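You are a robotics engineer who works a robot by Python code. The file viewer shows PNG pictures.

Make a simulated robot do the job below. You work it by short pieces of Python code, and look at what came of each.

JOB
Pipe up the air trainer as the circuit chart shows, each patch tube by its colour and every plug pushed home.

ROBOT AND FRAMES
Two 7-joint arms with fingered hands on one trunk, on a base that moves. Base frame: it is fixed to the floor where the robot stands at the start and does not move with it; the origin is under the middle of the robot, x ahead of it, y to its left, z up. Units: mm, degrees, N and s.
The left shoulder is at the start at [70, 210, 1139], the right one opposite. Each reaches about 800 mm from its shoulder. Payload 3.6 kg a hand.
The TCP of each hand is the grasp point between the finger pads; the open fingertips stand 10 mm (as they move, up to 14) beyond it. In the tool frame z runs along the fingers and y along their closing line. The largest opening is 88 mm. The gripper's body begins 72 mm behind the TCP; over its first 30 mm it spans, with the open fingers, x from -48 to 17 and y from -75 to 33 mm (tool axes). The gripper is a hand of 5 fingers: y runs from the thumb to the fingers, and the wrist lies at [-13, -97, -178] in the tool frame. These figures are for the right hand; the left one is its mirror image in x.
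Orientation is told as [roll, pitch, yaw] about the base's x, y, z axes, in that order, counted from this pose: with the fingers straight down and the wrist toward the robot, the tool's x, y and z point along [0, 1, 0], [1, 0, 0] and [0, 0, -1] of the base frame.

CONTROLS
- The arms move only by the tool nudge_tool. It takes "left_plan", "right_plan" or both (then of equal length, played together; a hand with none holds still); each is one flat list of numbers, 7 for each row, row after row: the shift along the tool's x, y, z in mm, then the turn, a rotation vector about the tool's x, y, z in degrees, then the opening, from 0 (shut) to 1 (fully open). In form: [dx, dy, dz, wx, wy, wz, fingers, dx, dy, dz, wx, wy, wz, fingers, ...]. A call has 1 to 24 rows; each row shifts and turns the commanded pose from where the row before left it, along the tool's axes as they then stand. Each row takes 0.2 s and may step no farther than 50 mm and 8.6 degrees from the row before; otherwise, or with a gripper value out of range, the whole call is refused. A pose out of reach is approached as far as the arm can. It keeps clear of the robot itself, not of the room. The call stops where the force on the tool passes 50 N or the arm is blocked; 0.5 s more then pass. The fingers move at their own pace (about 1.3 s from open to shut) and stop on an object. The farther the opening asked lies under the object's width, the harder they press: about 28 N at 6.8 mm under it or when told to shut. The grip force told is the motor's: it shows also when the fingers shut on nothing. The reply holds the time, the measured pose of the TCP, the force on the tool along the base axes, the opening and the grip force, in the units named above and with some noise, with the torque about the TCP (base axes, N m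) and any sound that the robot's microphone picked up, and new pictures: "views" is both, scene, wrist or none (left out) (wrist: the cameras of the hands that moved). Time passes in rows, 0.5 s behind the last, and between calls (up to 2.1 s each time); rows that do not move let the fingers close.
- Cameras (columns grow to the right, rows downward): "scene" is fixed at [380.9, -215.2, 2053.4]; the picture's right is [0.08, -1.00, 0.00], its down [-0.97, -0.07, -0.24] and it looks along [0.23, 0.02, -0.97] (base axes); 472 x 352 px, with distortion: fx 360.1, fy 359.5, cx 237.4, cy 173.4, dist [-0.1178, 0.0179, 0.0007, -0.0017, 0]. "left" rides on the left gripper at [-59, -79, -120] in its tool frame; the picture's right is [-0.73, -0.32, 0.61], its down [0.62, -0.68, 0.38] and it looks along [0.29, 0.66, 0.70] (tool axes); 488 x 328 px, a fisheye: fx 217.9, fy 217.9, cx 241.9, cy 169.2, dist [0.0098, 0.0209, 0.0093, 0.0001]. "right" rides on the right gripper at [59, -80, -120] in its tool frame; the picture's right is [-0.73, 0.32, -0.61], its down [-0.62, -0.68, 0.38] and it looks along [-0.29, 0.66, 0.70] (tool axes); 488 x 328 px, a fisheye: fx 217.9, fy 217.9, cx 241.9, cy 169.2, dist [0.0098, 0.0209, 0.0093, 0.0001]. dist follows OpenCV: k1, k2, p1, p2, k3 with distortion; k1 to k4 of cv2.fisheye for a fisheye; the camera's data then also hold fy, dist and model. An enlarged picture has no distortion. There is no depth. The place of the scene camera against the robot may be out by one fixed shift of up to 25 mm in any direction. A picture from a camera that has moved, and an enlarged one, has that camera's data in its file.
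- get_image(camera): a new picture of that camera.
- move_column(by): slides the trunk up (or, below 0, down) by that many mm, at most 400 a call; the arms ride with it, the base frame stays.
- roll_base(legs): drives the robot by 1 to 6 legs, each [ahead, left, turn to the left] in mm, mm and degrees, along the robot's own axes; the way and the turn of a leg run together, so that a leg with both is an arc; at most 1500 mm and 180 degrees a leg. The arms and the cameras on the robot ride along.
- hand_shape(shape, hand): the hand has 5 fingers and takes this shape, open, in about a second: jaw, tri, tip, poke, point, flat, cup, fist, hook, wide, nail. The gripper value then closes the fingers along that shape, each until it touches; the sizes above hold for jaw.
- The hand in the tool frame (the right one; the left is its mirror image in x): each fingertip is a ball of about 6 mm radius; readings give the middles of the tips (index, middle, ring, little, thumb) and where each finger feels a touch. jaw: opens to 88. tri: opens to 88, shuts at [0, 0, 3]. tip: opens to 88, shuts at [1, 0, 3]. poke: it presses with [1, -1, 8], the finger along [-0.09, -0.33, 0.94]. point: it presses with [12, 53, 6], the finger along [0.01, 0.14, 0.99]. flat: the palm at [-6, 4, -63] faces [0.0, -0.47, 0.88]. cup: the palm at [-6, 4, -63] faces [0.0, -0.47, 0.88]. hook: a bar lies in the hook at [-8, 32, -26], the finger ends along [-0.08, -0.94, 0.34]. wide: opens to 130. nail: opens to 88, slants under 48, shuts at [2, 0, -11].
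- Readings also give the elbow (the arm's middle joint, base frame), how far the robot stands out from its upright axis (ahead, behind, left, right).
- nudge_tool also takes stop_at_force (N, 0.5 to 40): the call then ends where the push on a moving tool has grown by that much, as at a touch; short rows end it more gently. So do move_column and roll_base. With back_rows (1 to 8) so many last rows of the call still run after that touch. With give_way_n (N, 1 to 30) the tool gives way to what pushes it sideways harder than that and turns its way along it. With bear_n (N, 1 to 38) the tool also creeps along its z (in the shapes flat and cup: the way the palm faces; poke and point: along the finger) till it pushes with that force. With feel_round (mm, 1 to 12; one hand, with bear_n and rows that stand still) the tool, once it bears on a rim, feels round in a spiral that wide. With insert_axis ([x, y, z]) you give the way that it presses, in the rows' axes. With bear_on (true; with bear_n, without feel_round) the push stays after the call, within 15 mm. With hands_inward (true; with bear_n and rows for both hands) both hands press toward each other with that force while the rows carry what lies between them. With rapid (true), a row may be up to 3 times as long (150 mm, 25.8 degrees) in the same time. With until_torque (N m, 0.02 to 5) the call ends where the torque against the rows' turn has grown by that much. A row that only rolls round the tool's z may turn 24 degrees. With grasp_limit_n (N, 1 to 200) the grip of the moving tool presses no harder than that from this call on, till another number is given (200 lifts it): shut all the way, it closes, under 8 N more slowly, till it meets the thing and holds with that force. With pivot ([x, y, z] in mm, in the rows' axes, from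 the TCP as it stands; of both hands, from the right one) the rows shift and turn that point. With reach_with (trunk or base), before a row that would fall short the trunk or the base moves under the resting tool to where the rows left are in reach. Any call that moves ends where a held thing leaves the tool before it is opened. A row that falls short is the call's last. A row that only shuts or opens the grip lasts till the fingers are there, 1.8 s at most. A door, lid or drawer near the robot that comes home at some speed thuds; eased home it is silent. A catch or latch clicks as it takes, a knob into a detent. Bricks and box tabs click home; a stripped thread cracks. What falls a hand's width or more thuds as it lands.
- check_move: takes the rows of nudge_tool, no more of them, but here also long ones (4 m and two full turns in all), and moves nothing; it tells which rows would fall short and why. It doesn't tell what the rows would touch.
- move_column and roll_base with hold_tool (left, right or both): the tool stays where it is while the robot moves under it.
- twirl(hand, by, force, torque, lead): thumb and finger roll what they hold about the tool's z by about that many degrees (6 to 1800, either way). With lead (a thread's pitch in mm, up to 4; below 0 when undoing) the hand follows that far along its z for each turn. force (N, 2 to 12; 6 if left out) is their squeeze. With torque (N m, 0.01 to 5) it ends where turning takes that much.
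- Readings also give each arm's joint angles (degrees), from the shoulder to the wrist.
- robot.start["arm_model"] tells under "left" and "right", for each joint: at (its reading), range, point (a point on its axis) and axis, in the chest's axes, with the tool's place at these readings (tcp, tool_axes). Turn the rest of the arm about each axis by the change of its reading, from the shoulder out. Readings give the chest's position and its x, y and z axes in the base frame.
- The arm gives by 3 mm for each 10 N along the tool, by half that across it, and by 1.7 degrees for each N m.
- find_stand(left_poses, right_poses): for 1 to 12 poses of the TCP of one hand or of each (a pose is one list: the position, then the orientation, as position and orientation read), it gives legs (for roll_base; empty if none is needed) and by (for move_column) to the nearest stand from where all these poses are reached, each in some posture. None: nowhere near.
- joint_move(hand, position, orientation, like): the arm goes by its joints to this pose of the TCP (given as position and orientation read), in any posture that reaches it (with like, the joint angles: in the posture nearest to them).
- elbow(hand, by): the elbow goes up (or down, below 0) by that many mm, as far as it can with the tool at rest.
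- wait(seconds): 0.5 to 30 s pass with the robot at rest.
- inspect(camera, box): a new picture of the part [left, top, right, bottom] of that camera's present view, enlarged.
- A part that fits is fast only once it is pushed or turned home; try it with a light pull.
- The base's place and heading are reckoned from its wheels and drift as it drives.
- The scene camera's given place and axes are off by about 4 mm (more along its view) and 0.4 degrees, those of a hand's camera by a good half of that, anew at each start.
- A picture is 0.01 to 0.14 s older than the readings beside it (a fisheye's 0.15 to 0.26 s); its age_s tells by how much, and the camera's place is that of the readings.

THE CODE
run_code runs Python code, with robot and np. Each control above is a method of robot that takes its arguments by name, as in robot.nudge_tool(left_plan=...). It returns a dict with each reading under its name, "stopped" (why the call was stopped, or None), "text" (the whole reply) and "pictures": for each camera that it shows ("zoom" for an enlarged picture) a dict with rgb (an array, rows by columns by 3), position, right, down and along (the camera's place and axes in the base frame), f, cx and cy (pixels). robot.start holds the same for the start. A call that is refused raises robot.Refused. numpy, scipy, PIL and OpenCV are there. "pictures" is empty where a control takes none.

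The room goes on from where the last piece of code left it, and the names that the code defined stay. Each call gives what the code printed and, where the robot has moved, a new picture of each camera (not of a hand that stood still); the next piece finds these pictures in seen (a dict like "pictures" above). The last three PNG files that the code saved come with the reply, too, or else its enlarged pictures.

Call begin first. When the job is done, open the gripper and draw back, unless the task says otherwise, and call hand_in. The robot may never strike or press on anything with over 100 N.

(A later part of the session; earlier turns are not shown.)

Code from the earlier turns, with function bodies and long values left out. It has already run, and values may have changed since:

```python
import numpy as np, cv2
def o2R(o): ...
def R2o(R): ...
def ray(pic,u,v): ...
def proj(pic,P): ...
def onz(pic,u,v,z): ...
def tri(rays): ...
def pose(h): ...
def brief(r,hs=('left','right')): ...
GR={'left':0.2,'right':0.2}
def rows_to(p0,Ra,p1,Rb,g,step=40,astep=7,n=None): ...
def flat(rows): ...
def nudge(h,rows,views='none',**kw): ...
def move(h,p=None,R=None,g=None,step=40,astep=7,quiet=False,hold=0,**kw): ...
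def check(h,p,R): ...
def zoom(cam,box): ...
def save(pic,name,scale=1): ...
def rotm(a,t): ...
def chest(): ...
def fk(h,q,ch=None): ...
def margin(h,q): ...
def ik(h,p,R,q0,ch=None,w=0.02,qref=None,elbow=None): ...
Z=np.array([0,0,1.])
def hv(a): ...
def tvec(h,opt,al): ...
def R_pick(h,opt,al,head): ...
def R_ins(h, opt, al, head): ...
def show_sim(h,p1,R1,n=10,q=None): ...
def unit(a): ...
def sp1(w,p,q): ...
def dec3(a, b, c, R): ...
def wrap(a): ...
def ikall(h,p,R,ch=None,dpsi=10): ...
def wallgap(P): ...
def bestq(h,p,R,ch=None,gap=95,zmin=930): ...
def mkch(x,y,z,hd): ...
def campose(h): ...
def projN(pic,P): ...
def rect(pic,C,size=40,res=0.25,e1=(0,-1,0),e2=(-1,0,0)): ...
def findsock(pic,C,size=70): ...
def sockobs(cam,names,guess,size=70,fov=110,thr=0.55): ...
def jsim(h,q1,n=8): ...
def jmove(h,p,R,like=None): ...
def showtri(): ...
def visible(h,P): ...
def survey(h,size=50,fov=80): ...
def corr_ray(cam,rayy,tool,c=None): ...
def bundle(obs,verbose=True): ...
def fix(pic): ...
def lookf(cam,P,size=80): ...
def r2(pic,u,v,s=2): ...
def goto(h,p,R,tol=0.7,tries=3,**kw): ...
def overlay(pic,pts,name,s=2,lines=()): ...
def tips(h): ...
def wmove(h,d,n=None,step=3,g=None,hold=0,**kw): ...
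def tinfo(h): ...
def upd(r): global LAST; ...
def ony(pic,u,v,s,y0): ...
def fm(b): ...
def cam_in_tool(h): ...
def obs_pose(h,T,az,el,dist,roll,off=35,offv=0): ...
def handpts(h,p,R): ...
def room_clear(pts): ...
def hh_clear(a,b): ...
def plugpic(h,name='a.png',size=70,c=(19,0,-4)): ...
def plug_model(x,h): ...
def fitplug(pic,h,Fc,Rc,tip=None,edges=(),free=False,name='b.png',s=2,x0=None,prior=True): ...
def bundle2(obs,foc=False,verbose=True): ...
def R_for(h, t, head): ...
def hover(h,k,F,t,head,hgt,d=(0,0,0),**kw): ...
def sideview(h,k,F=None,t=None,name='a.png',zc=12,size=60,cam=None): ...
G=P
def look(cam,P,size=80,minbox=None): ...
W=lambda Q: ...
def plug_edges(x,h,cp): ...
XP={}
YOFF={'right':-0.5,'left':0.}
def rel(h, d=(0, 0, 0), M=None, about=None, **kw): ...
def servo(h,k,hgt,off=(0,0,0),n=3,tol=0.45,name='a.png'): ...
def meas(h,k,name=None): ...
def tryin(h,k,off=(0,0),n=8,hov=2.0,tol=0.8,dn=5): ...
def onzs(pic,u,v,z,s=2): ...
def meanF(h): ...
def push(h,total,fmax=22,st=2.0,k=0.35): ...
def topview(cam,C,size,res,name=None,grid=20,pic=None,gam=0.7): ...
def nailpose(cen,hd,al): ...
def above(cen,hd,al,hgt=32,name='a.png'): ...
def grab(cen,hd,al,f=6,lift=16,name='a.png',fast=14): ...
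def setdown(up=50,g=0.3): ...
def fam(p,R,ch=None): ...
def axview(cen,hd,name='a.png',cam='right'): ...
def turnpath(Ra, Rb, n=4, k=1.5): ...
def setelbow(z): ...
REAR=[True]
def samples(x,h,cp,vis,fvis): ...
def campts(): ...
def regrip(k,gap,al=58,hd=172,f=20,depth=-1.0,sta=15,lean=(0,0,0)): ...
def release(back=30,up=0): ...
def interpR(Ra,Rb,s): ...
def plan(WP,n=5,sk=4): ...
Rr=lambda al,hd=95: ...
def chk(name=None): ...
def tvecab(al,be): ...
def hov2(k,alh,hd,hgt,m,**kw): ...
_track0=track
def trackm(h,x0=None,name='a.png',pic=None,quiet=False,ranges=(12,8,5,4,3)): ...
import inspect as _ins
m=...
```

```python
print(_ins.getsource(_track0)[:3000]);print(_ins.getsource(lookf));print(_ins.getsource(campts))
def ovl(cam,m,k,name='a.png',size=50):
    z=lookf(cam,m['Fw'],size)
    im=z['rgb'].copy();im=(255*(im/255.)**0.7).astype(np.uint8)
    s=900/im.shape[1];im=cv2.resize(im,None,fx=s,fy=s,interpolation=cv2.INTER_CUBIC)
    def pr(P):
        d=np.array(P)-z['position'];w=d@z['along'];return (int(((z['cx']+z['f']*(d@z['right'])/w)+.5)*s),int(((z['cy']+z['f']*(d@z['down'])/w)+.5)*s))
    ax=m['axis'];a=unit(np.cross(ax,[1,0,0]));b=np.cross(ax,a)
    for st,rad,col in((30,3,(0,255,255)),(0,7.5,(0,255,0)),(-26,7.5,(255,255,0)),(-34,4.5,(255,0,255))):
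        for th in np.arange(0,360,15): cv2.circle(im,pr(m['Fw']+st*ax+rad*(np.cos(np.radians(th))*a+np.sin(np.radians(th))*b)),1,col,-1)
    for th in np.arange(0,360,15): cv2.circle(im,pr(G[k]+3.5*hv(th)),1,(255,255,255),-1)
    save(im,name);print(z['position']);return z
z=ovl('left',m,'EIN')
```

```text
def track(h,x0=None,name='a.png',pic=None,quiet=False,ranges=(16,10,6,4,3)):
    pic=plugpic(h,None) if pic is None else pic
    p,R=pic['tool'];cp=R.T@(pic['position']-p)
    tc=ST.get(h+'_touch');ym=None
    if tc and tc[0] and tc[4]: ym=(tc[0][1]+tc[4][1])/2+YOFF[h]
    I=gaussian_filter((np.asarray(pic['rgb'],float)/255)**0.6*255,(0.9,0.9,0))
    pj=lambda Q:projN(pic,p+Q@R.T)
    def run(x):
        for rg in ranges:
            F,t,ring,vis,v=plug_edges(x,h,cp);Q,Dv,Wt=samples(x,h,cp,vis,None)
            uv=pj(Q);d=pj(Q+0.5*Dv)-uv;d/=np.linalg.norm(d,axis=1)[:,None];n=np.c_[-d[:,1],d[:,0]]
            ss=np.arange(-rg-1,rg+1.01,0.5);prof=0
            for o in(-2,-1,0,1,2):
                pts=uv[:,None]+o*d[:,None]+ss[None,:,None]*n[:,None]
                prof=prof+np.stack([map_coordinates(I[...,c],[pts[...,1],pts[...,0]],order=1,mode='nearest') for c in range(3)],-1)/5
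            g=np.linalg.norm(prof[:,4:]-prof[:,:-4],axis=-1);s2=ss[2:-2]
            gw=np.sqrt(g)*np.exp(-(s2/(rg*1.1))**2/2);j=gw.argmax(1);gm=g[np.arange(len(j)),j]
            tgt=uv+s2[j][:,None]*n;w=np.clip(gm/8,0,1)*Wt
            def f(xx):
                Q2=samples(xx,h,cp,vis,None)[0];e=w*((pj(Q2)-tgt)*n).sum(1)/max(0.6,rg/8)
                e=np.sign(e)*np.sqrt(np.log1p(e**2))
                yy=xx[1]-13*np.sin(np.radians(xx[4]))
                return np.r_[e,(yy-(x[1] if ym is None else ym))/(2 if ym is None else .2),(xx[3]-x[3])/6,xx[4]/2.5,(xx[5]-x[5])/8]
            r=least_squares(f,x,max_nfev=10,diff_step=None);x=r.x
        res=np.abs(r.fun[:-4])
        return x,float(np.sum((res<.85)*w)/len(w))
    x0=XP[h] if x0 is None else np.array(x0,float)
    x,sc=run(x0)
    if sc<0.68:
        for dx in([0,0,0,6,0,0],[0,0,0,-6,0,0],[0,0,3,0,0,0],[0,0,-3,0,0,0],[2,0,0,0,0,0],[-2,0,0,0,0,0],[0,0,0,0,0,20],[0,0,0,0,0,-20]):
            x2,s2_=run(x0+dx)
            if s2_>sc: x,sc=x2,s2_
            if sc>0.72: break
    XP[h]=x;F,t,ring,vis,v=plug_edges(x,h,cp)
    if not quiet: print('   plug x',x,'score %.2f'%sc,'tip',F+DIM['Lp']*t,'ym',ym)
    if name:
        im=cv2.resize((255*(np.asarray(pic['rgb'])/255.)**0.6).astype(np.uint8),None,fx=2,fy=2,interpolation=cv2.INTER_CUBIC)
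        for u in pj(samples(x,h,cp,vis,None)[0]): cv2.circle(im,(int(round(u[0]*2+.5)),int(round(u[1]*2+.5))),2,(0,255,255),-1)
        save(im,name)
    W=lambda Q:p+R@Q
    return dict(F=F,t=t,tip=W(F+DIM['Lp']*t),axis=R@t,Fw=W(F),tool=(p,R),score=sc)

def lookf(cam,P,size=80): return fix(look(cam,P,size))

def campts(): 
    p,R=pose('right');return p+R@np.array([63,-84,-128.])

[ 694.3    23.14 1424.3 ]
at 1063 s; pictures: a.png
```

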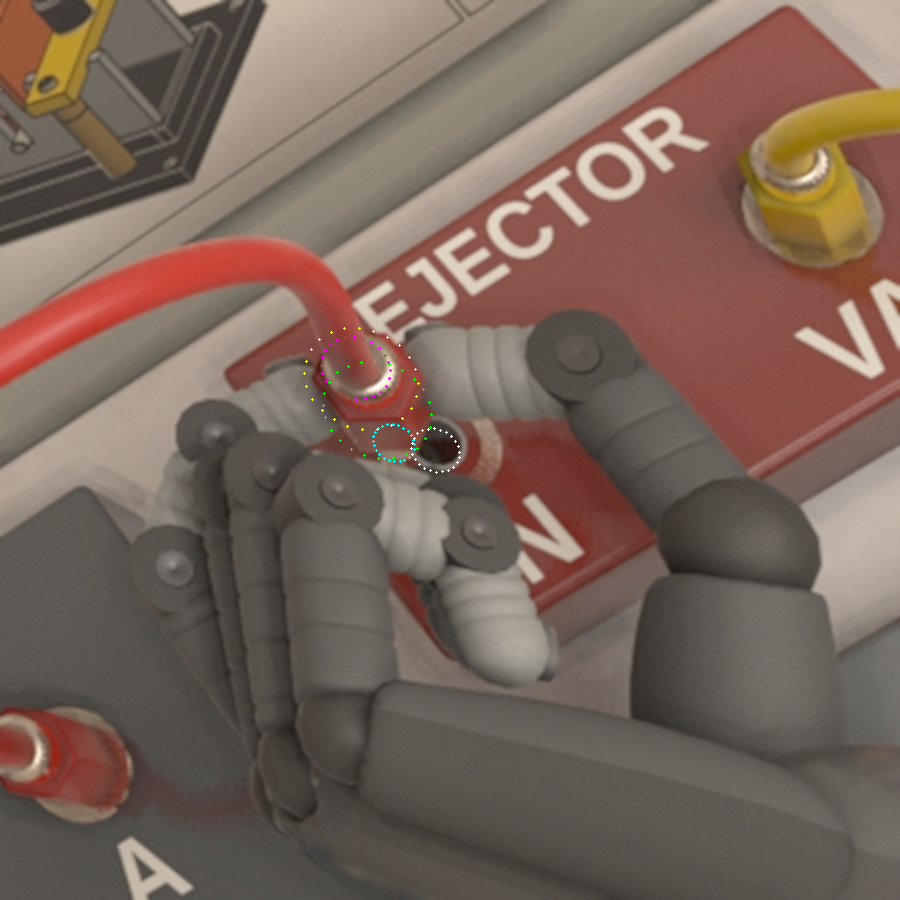

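```python
M=rotm(np.cross(m['axis'],-Z),np.radians(4.0))
r=rel('right',np.array([-2.2,-4.2,-2.0]),M,m['tip'])
upd(robot.wait(seconds=0.5))
m=meas('right','EIN','a.png')
sideview('right','EIN',m['F'],m['t'],'b.png')
z=ovl('left',m,'EIN','c.png',35)
```

```text
tip-socket [ 1.33 -2.56  3.85] tilt 2.4 [ 0.03 -0.03] x [17.1 -2.  -7.6 79.9 -1.3 10.2] sc 0.66 F [0.0, -0.2, 0.7]
view dir [0.91 0.41 0.  ] right [ 0.41 -0.91  0.  ] px/mm 15.0 cam [672.08  -2.89 907.55]
[ 694.3    23.24 1424.3 ]
at 1065 s; pictures: scene, right, a.png, b.png, c.png
```

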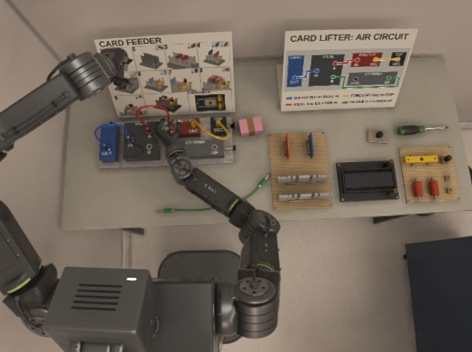

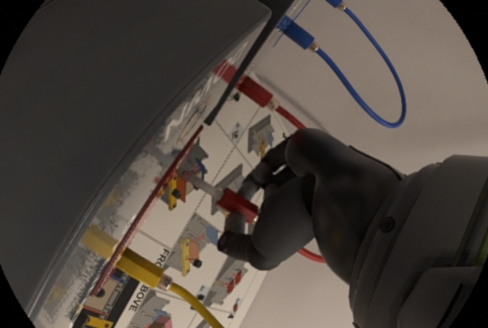

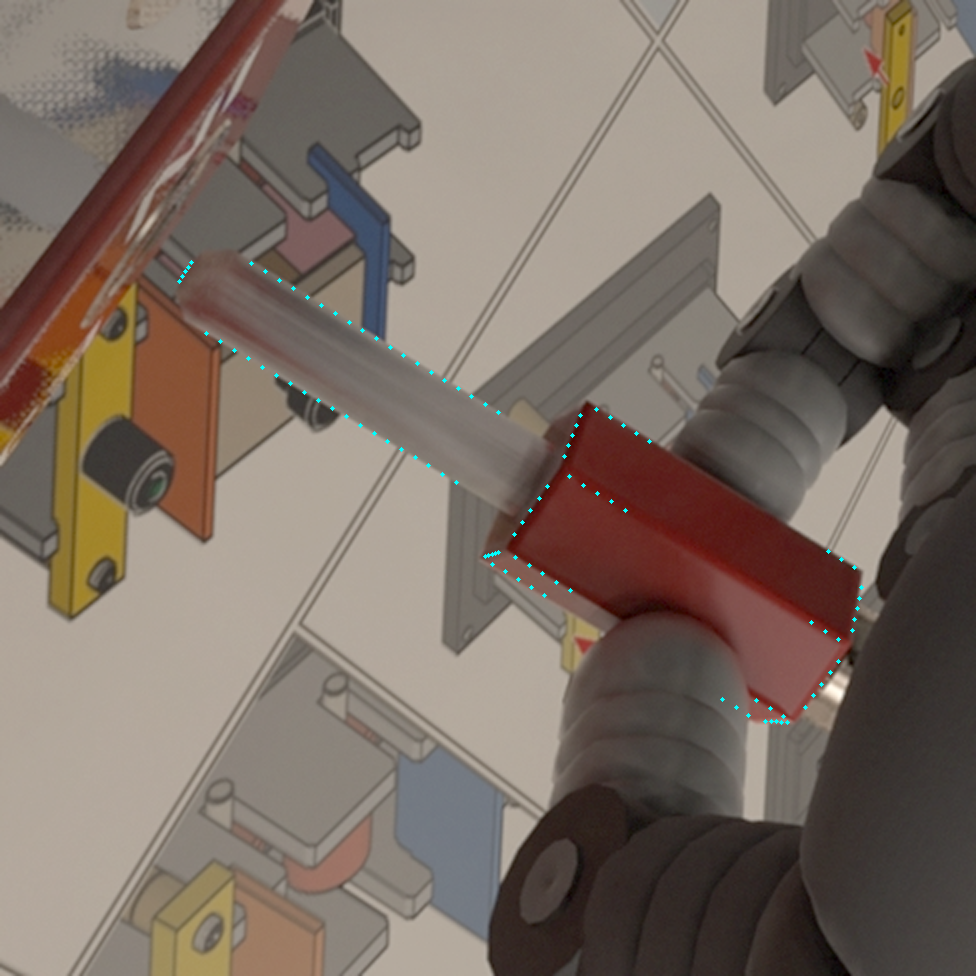

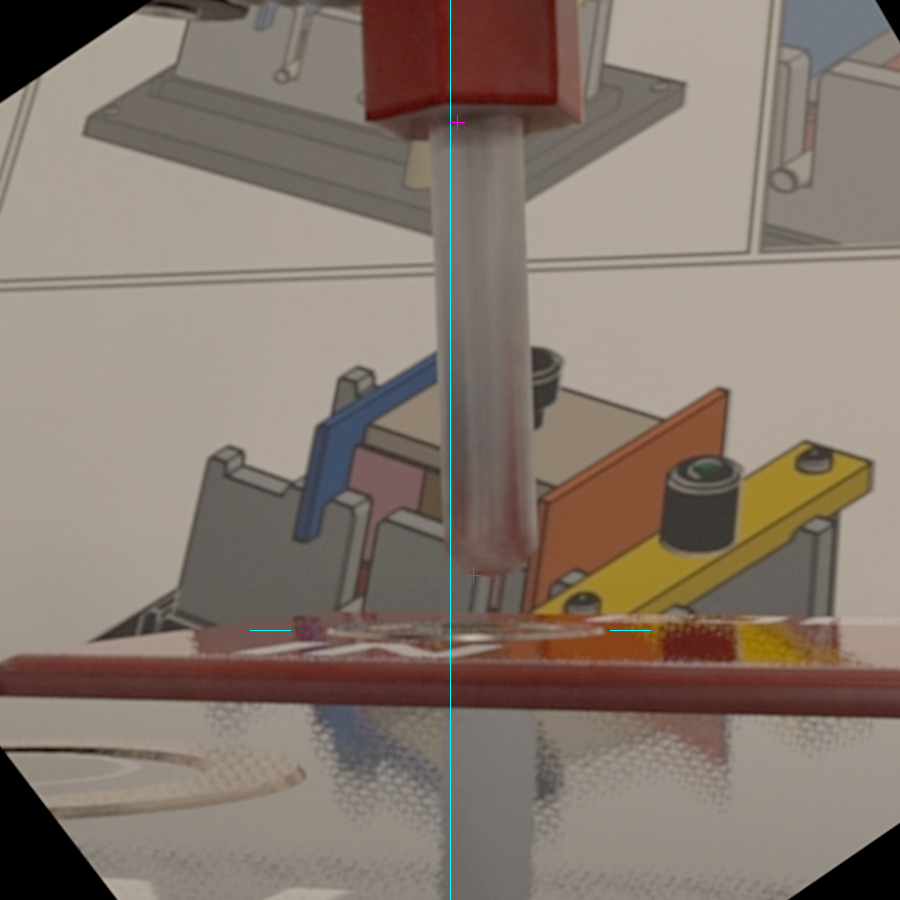

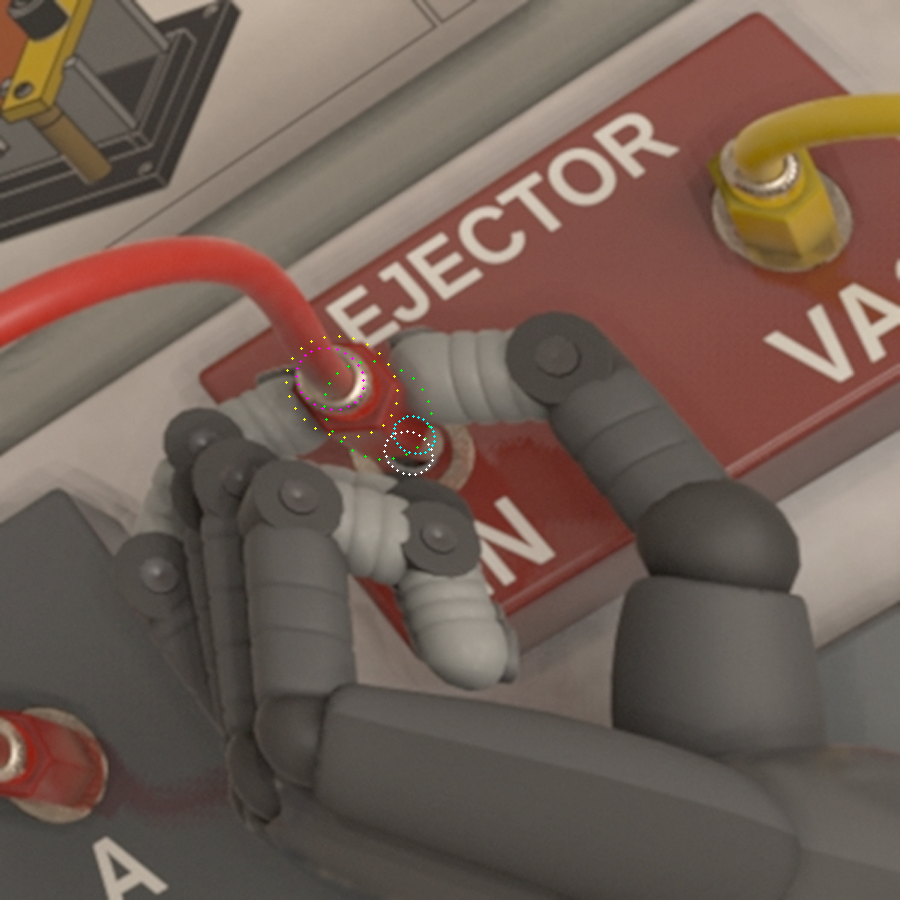

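```python
wmove('right',[-0.8,1.5,-1.0],n=1,hold=1)
sideview('right','EIN',None,None,'a.png')
r=wmove('right',[0,0,-8],step=1,stop_at_force=2.2)
m=meas('right','EIN',None)
sideview('right','EIN',m['F'],m['t'],'b.png')
z=ovl('left',m,'EIN','c.png',35)
```

```text
right p [811.9, 55.1, 948.8] o [-81.7, 0.0, 80.5] F [0.3, 0.4, 0.7] w 8.5 gf 6.2 q [32.0, 10.0, -61.1, 77.0, -51.0, -31.4, 1.2]
view dir [0.92 0.39 0.  ] right [ 0.39 -0.92  0.  ] px/mm 15.0 cam [670.28  -0.68 907.06]
right p [811.1, 56.6, 945.1] o [-81.6, 0.1, 80.6] F [0.1, -1.5, 0.3] w 8.6 gf 5.8 q [31.7, 9.7, -60.9, 76.4, -52.1, -31.0, 2.0]
STOPPED stopped in row 8 (right hand): the force on the tool changed by as much as was asked; the commanded pose now lies on the row's line, as far along as the tool got
  tip-socket [-1.96 -2.16 -1.27] tilt 2.8 [ 0.01 -0.05] x [17.1 -2.8 -8.6 80.8 -2.7 10. ] sc 0.76 F [0.1, -1.5, 0.3]
view dir [0.92 0.39 0.  ] right [ 0.39 -0.92  0.  ] px/mm 15.0 cam [670.28  -0.88 902.46]
[ 694.4    23.14 1424.2 ]
at 1067 s; pictures: scene, right, a.png, b.png, c.png
```

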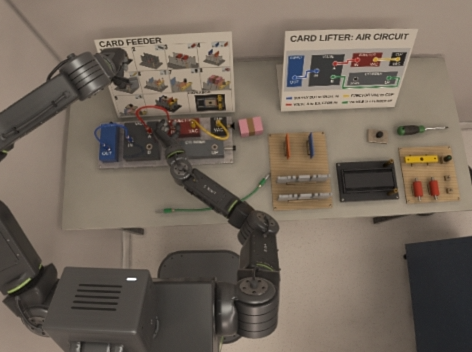

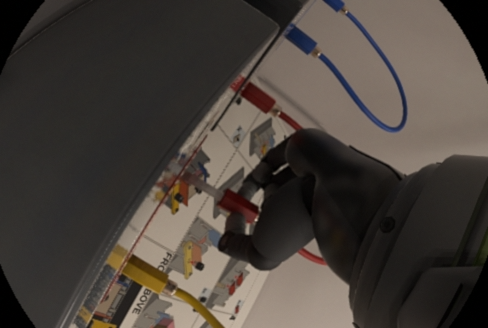

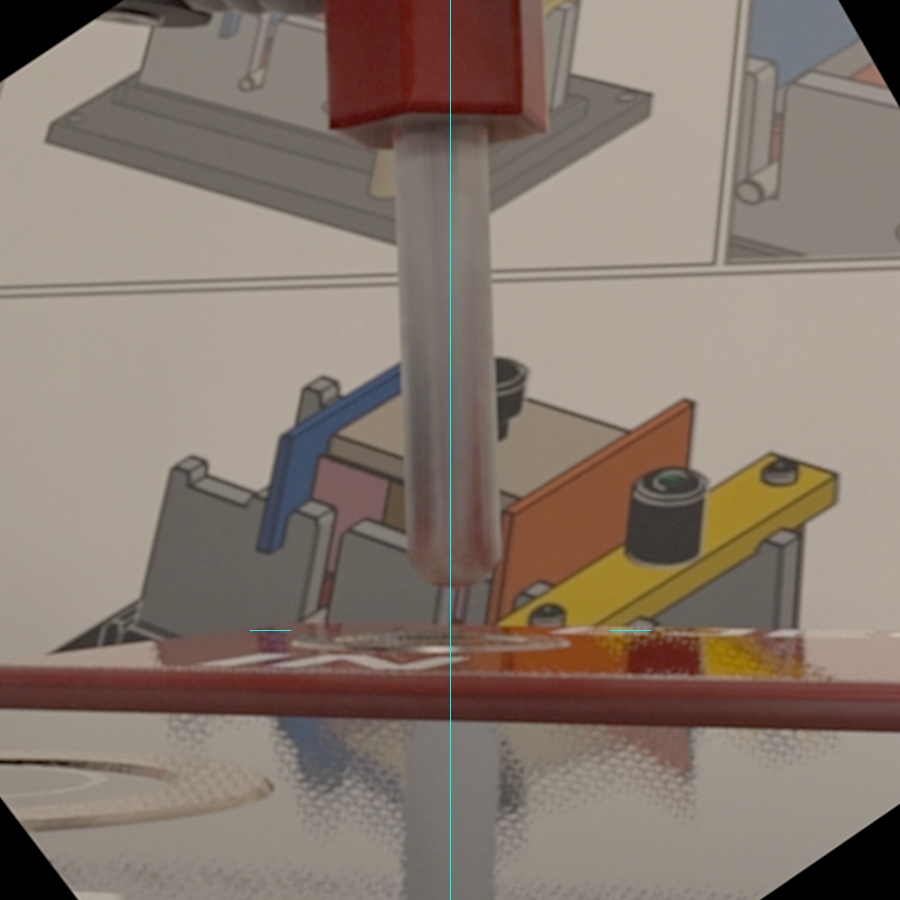

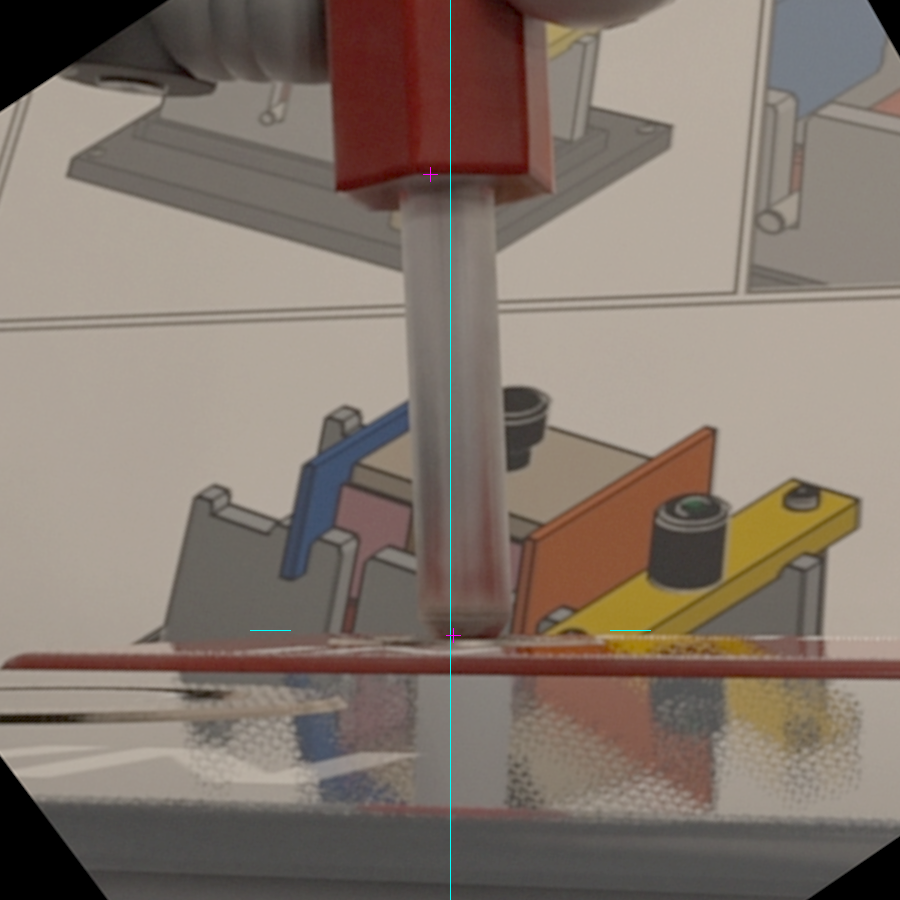

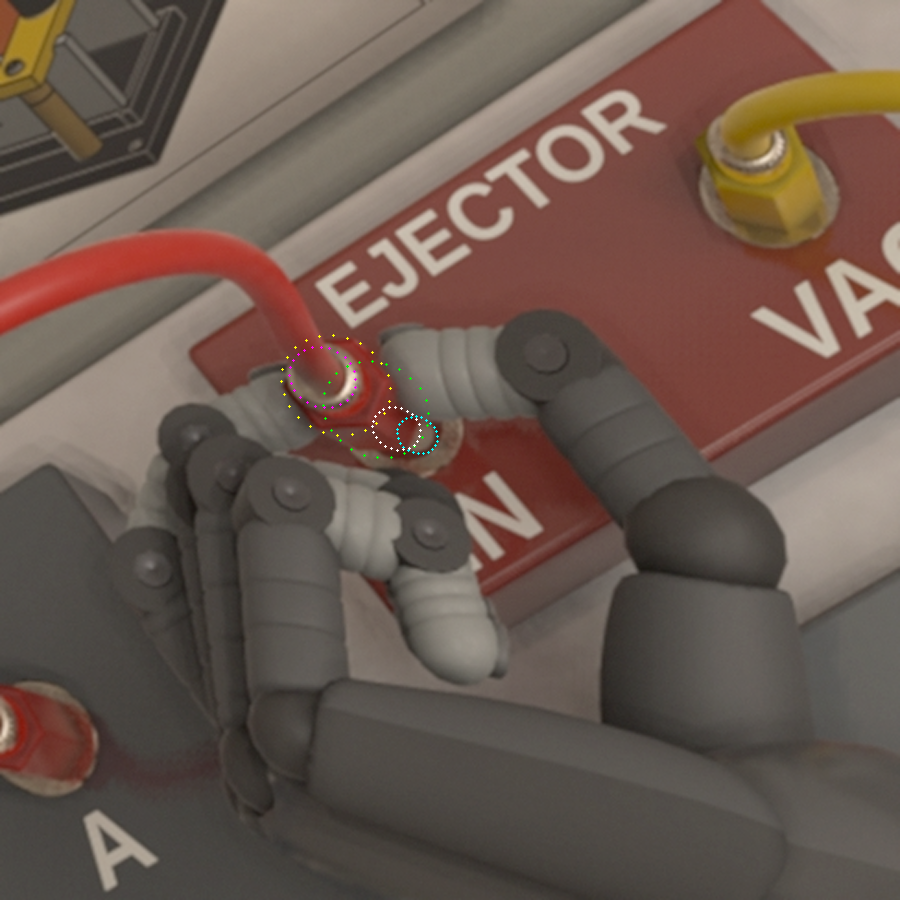

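```python
wmove('right',[0,0,2.5],n=2,hold=1)
wmove('right',[2.2,0.7,0],n=2,hold=2)
m=meas('right','EIN',None)
sideview('right','EIN',m['F'],m['t'],'a.png')
z=ovl('left',m,'EIN','c.png',35)
```

```text
right p [812.4, 54.6, 946.7] o [-81.6, 0.1, 80.6] F [0.2, -0.8, -0.1] w 8.6 gf 5.9 q [31.7, 10.0, -60.9, 76.9, -51.5, -31.1, 1.5]
right p [814.2, 55.0, 946.2] o [-81.6, 0.0, 80.5] F [0.0, -1.2, -0.4] w 7.4 gf 6.1 q [32.0, 9.6, -60.8, 76.2, -51.8, -30.8, 1.8]
  tip-socket [-0.29 -1.17 -0.09] tilt 2.8 [-0.01 -0.05] x [17.8 -3.1 -8.5 82.  -2.7  8.3] sc 0.78 F [0.0, -1.2, -0.4]
view dir [0.92 0.39 0.  ] right [ 0.39 -0.92  0.  ] px/mm 15.0 cam [672.78   0.12 904.36]
[ 694.3    23.14 1424.3 ]
at 1069 s; pictures: scene, a.png, c.png
```

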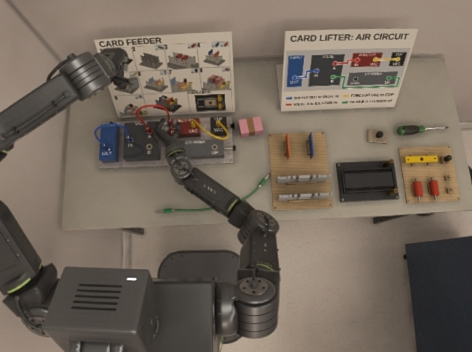

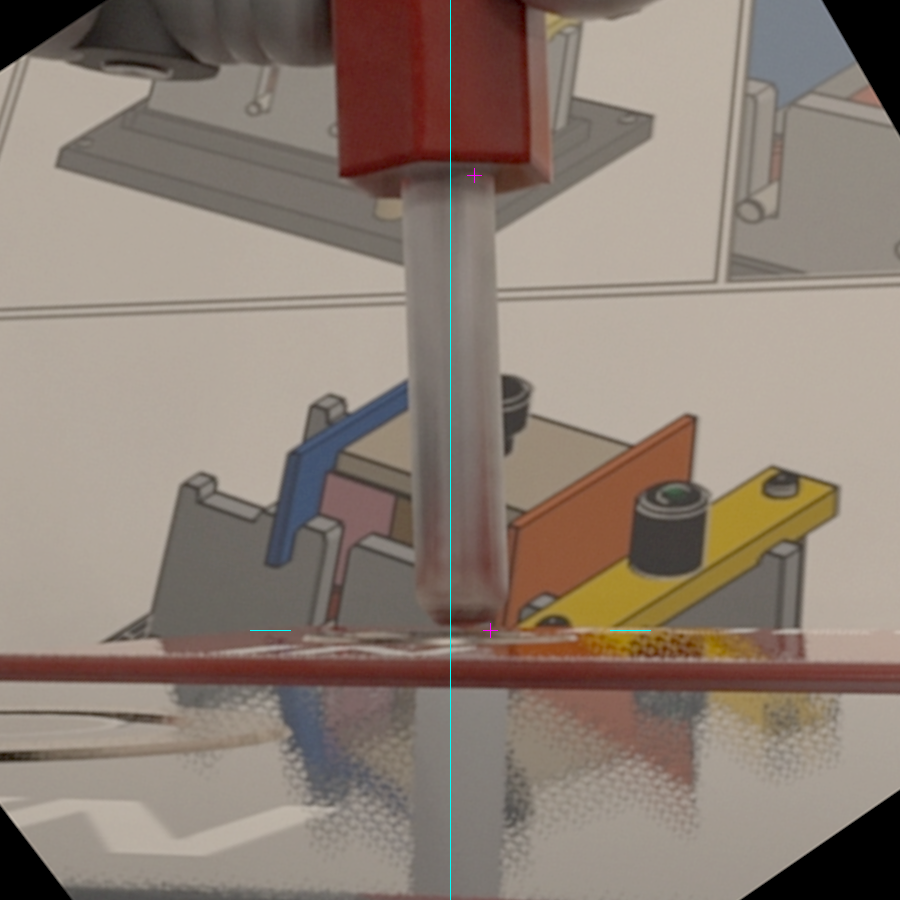

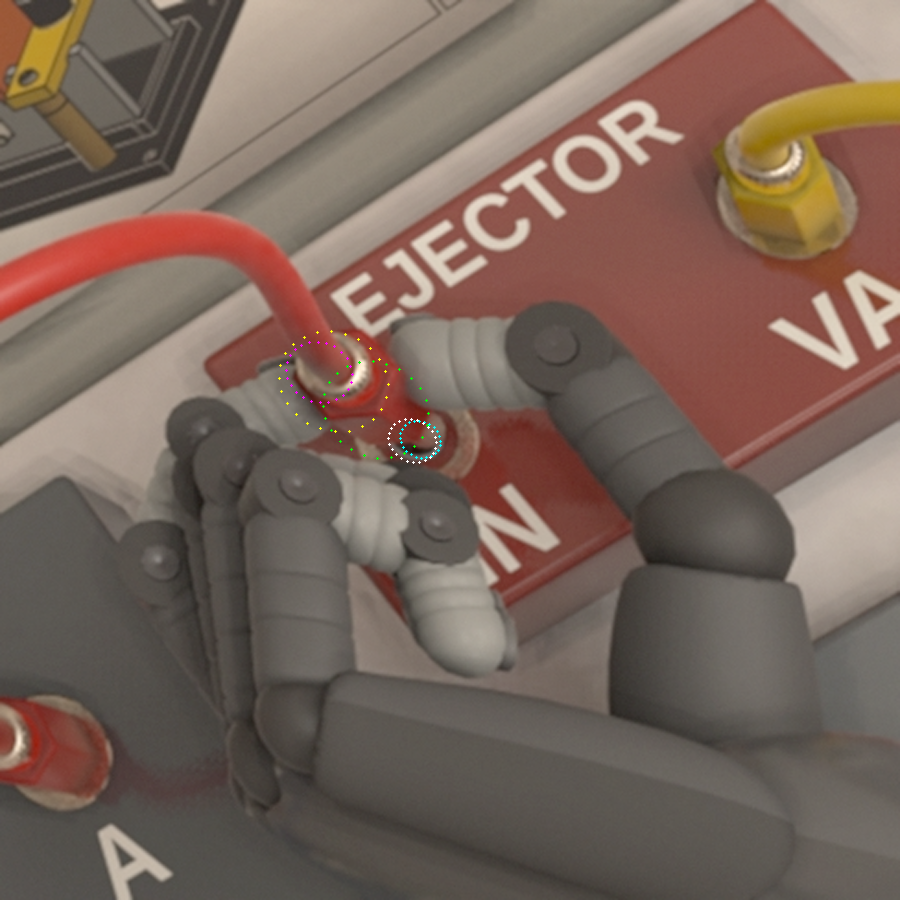

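```python
wmove('right',[-0.6,1.3,0.3],n=1,hold=2)
sideview('right','EIN',None,None,'a.png')
r=wmove('right',[0,0,-7],step=1,stop_at_force=2.5)
m=meas('right','EIN',None)
sideview('right','EIN',m['F'],m['t'],'b.png')
z=ovl('left',m,'EIN','c.png',35)
```

```text
right p [813.1, 57.3, 948.8] o [-81.6, 0.0, 80.5] F [-0.4, 0.3, -0.9] w 7.6 gf 6.5 q [32.0, 9.5, -60.9, 76.5, -51.4, -31.1, 1.4]
view dir [0.92 0.38 0.  ] right [ 0.38 -0.92  0.  ] px/mm 15.0 cam [671.08   0.71 905.36]
right p [812.0, 57.0, 940.9] o [-81.6, 0.0, 80.5] F [-0.1, 0.0, -0.8] w 7.6 gf 6.3 q [31.4, 9.0, -60.5, 75.1, -53.8, -30.3, 3.2]
  tip-socket [-2.01 -1.44 -5.39] tilt 3.6 [-0.01 -0.06] x [18.4 -3.7 -8.7 81.6 -3.7  4.9] sc 0.76 F [-0.1, 0.0, -0.8]
view dir [0.92 0.38 0.  ] right [ 0.38 -0.92  0.  ] px/mm 15.0 cam [671.28   0.92 899.36]
[ 694.3    23.24 1424.3 ]
at 1072 s; pictures: scene, right, a.png, b.png, c.png
```

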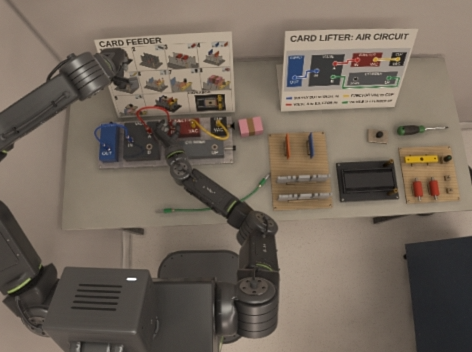

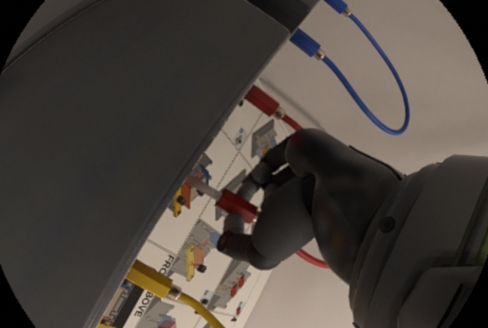

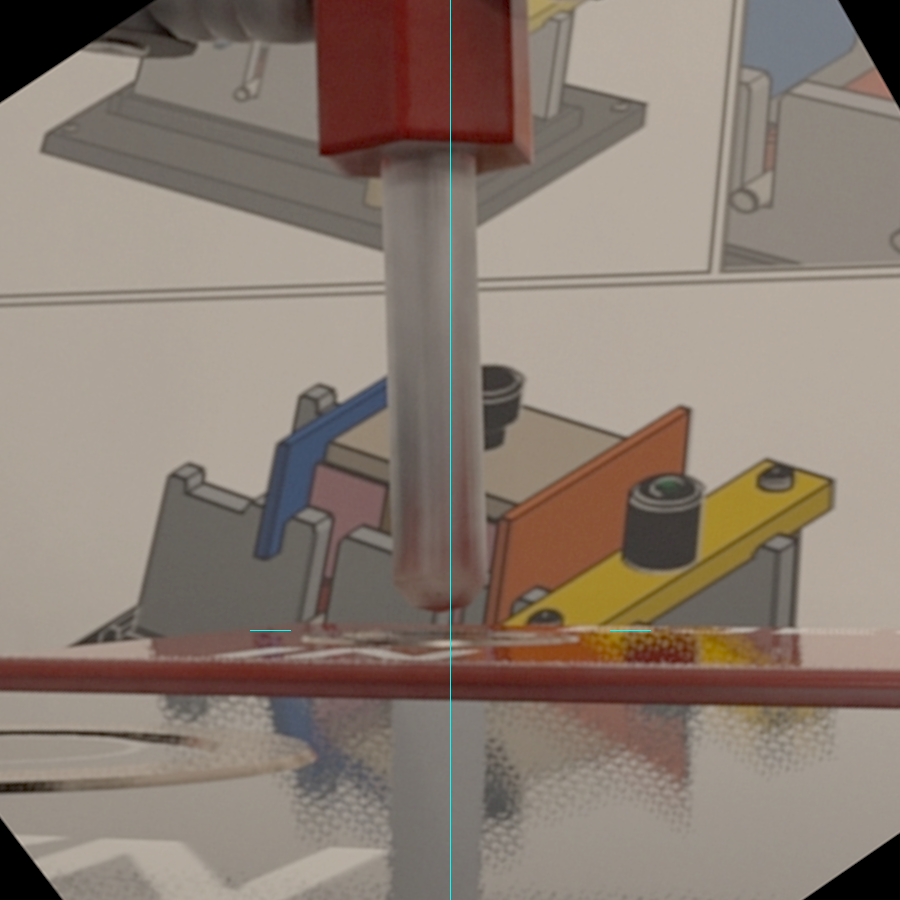

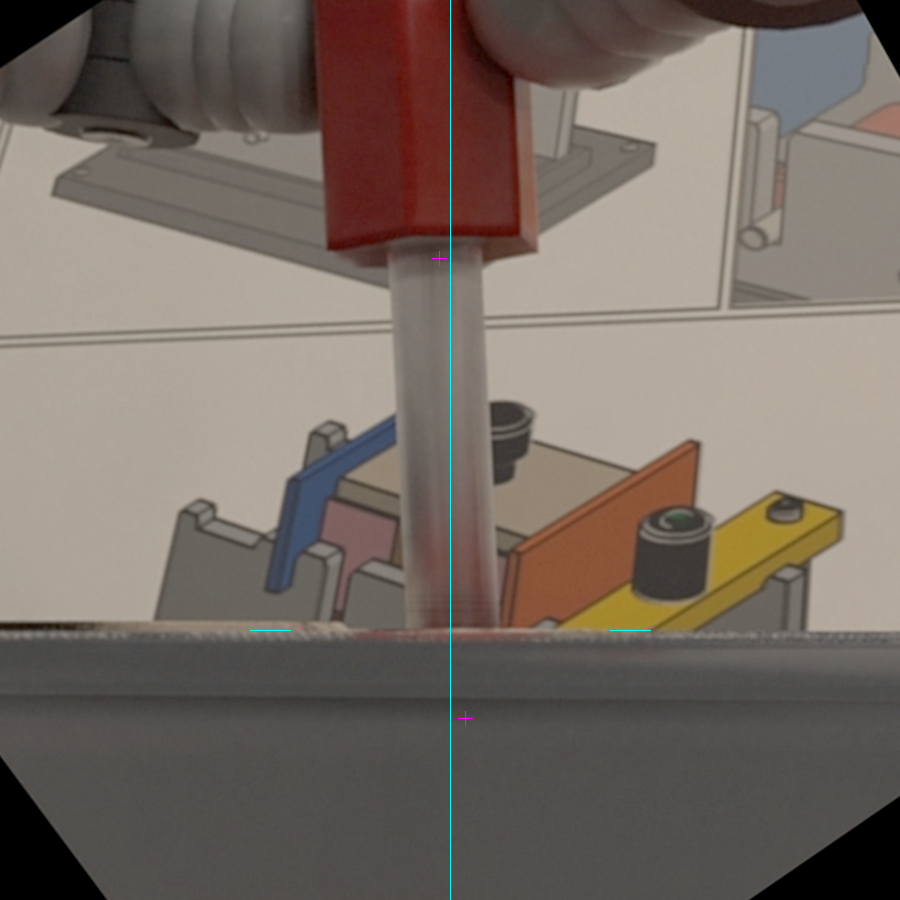

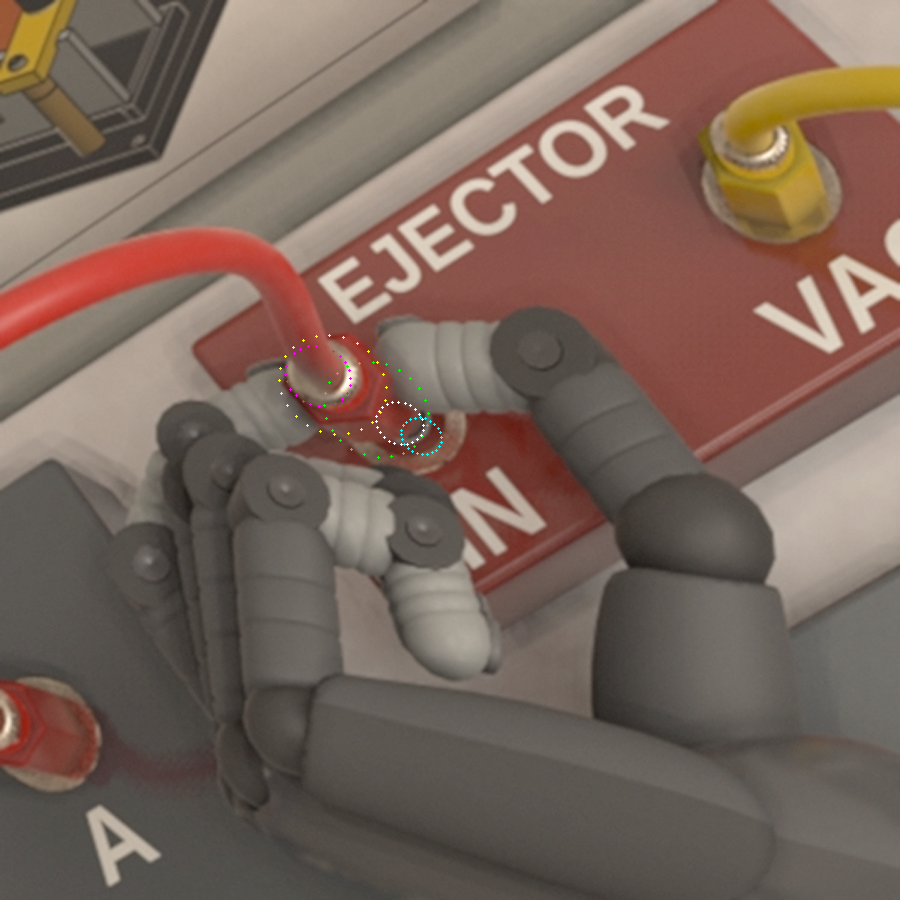

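```python
r=wmove('right',[0.6,-0.5,-9],step=1,stop_at_force=3.5)
print(meanF('right'));tinfo('right')
m=meas('right','EIN',None)
sideview('right','EIN',m['F'],m['t'],'b.png',zc=25,size=80)
z=ovl('left',m,'EIN','c.png',35)
```

```text
right p [813.9, 57.9, 935.6] o [-81.6, 0.0, 80.6] F [0.0, -1.6, 1.7] w 7.6 gf 5.9 q [31.2, 8.3, -60.1, 73.4, -55.7, -29.4, 4.8]
STOPPED stopped in row 9 (right hand): the force on the tool changed by as much as was asked; the commanded pose now lies on the row's line, as far along as the tool got
[ 0.19 -1.01  1.81]
   touch [[3.5, 4.2, -11.2], None, None, None, [2.1, -8.6, -10.9]] tips [[3.1, 7.4, -9.7], [2.6, -13.7, -10.3]]
  tip-socket [  3.31   0.53 -10.05] tilt 2.7 [ 0.02 -0.04] x [16.7 -2.5 -7.2 80.3 -2.2  3.3] sc 0.49 F [-0.5, -0.4, 2.5]
view dir [0.92 0.39 0.  ] right [ 0.39 -0.92  0.  ] px/mm 11.25 cam [673.98   1.21 893.46]
[ 694.2    22.94 1424.4 ]
at 1074 s; pictures: scene, right, b.png, c.png
```

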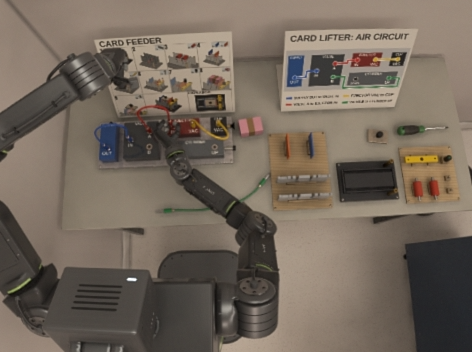

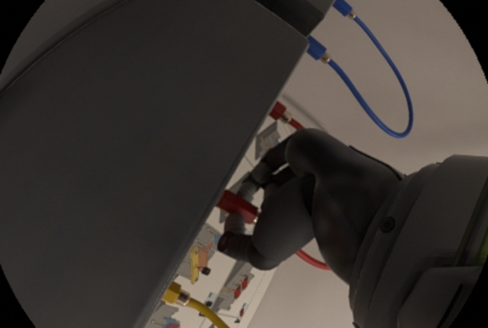

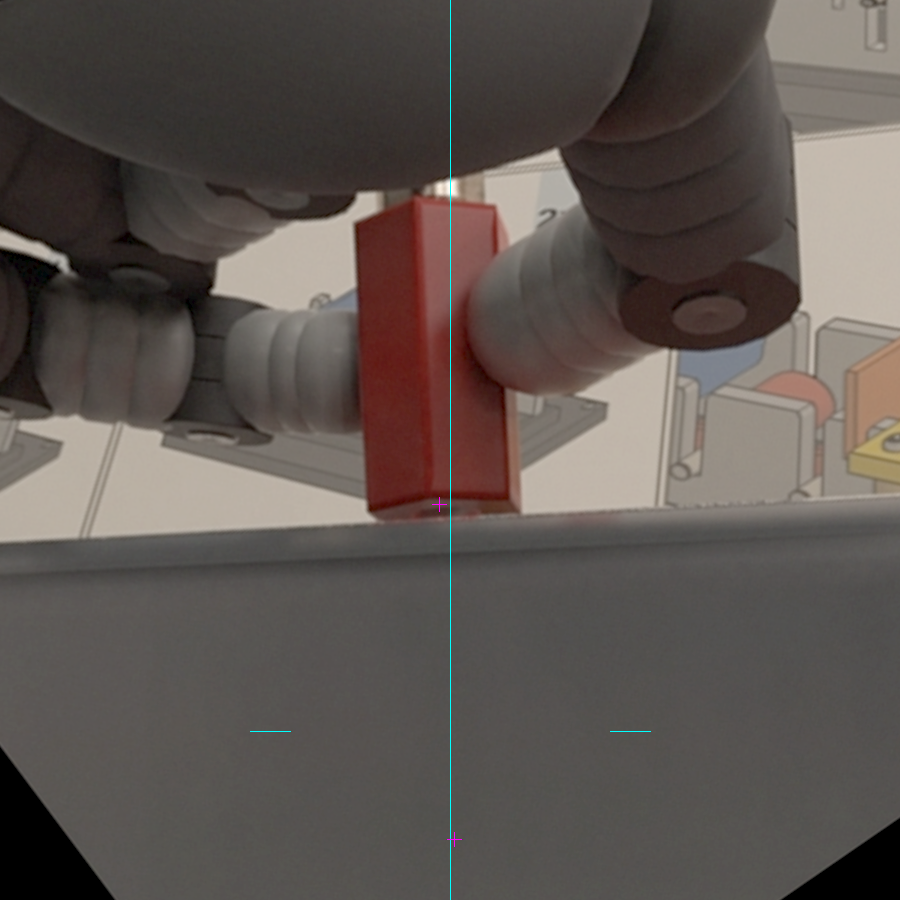

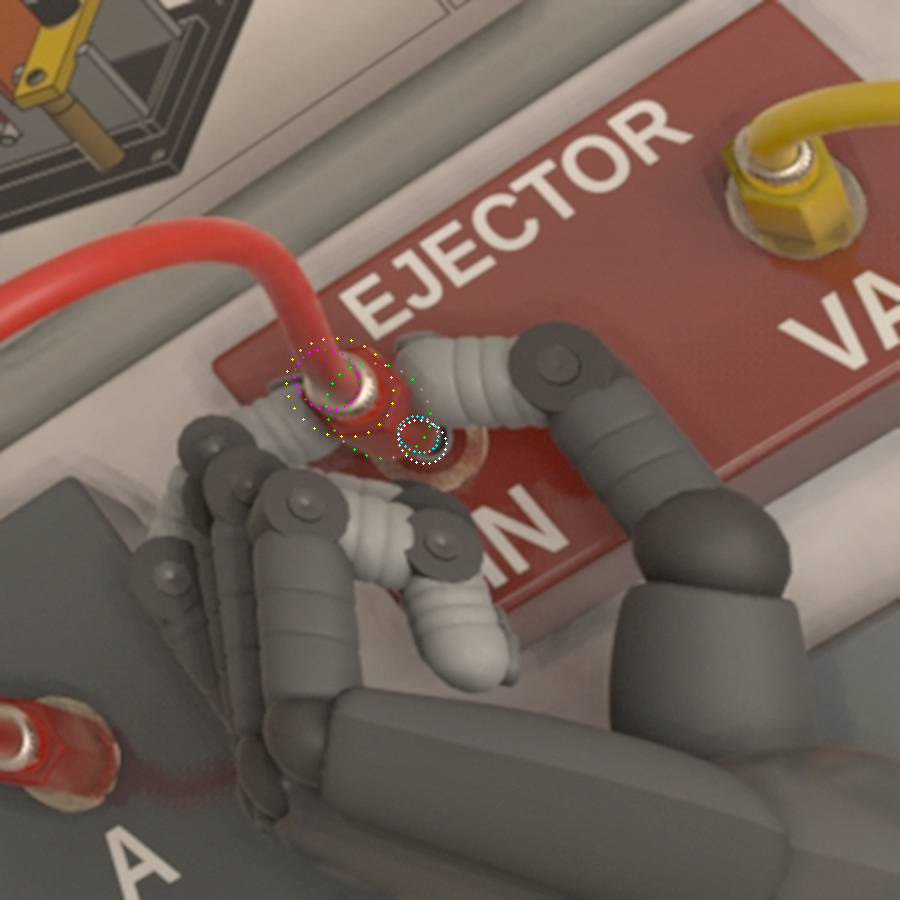

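```python
release(36,22)
upd(robot.wait(seconds=0.5))
sideview('right','EIN',None,None,'a.png',zc=25,size=90)
topview('left',[780,56,920],(240,180),0.24,'b.png')
```

```text
right p [802.3, 59.6, 935.5] o [-81.7, 0.0, 80.6] F [-0.5, 0.0, -0.3] w 29.2 gf 0.0 q [29.9, 8.8, -60.5, 75.8, -55.3, -30.9, 3.5]
right p [776.8, 62.4, 958.6] o [-81.7, 0.1, 80.6] F [-0.1, 0.1, 0.5] w 29.2 gf 0.1 q [28.7, 11.0, -62.1, 85.2, -48.5, -36.5, -4.3]
view dir [0.96 0.28 0.  ] right [ 0.28 -0.96  0.  ] px/mm 10.0 cam [635.18   6.71 916.96]
at 1079 s; pictures: scene, right, a.png, b.png
```

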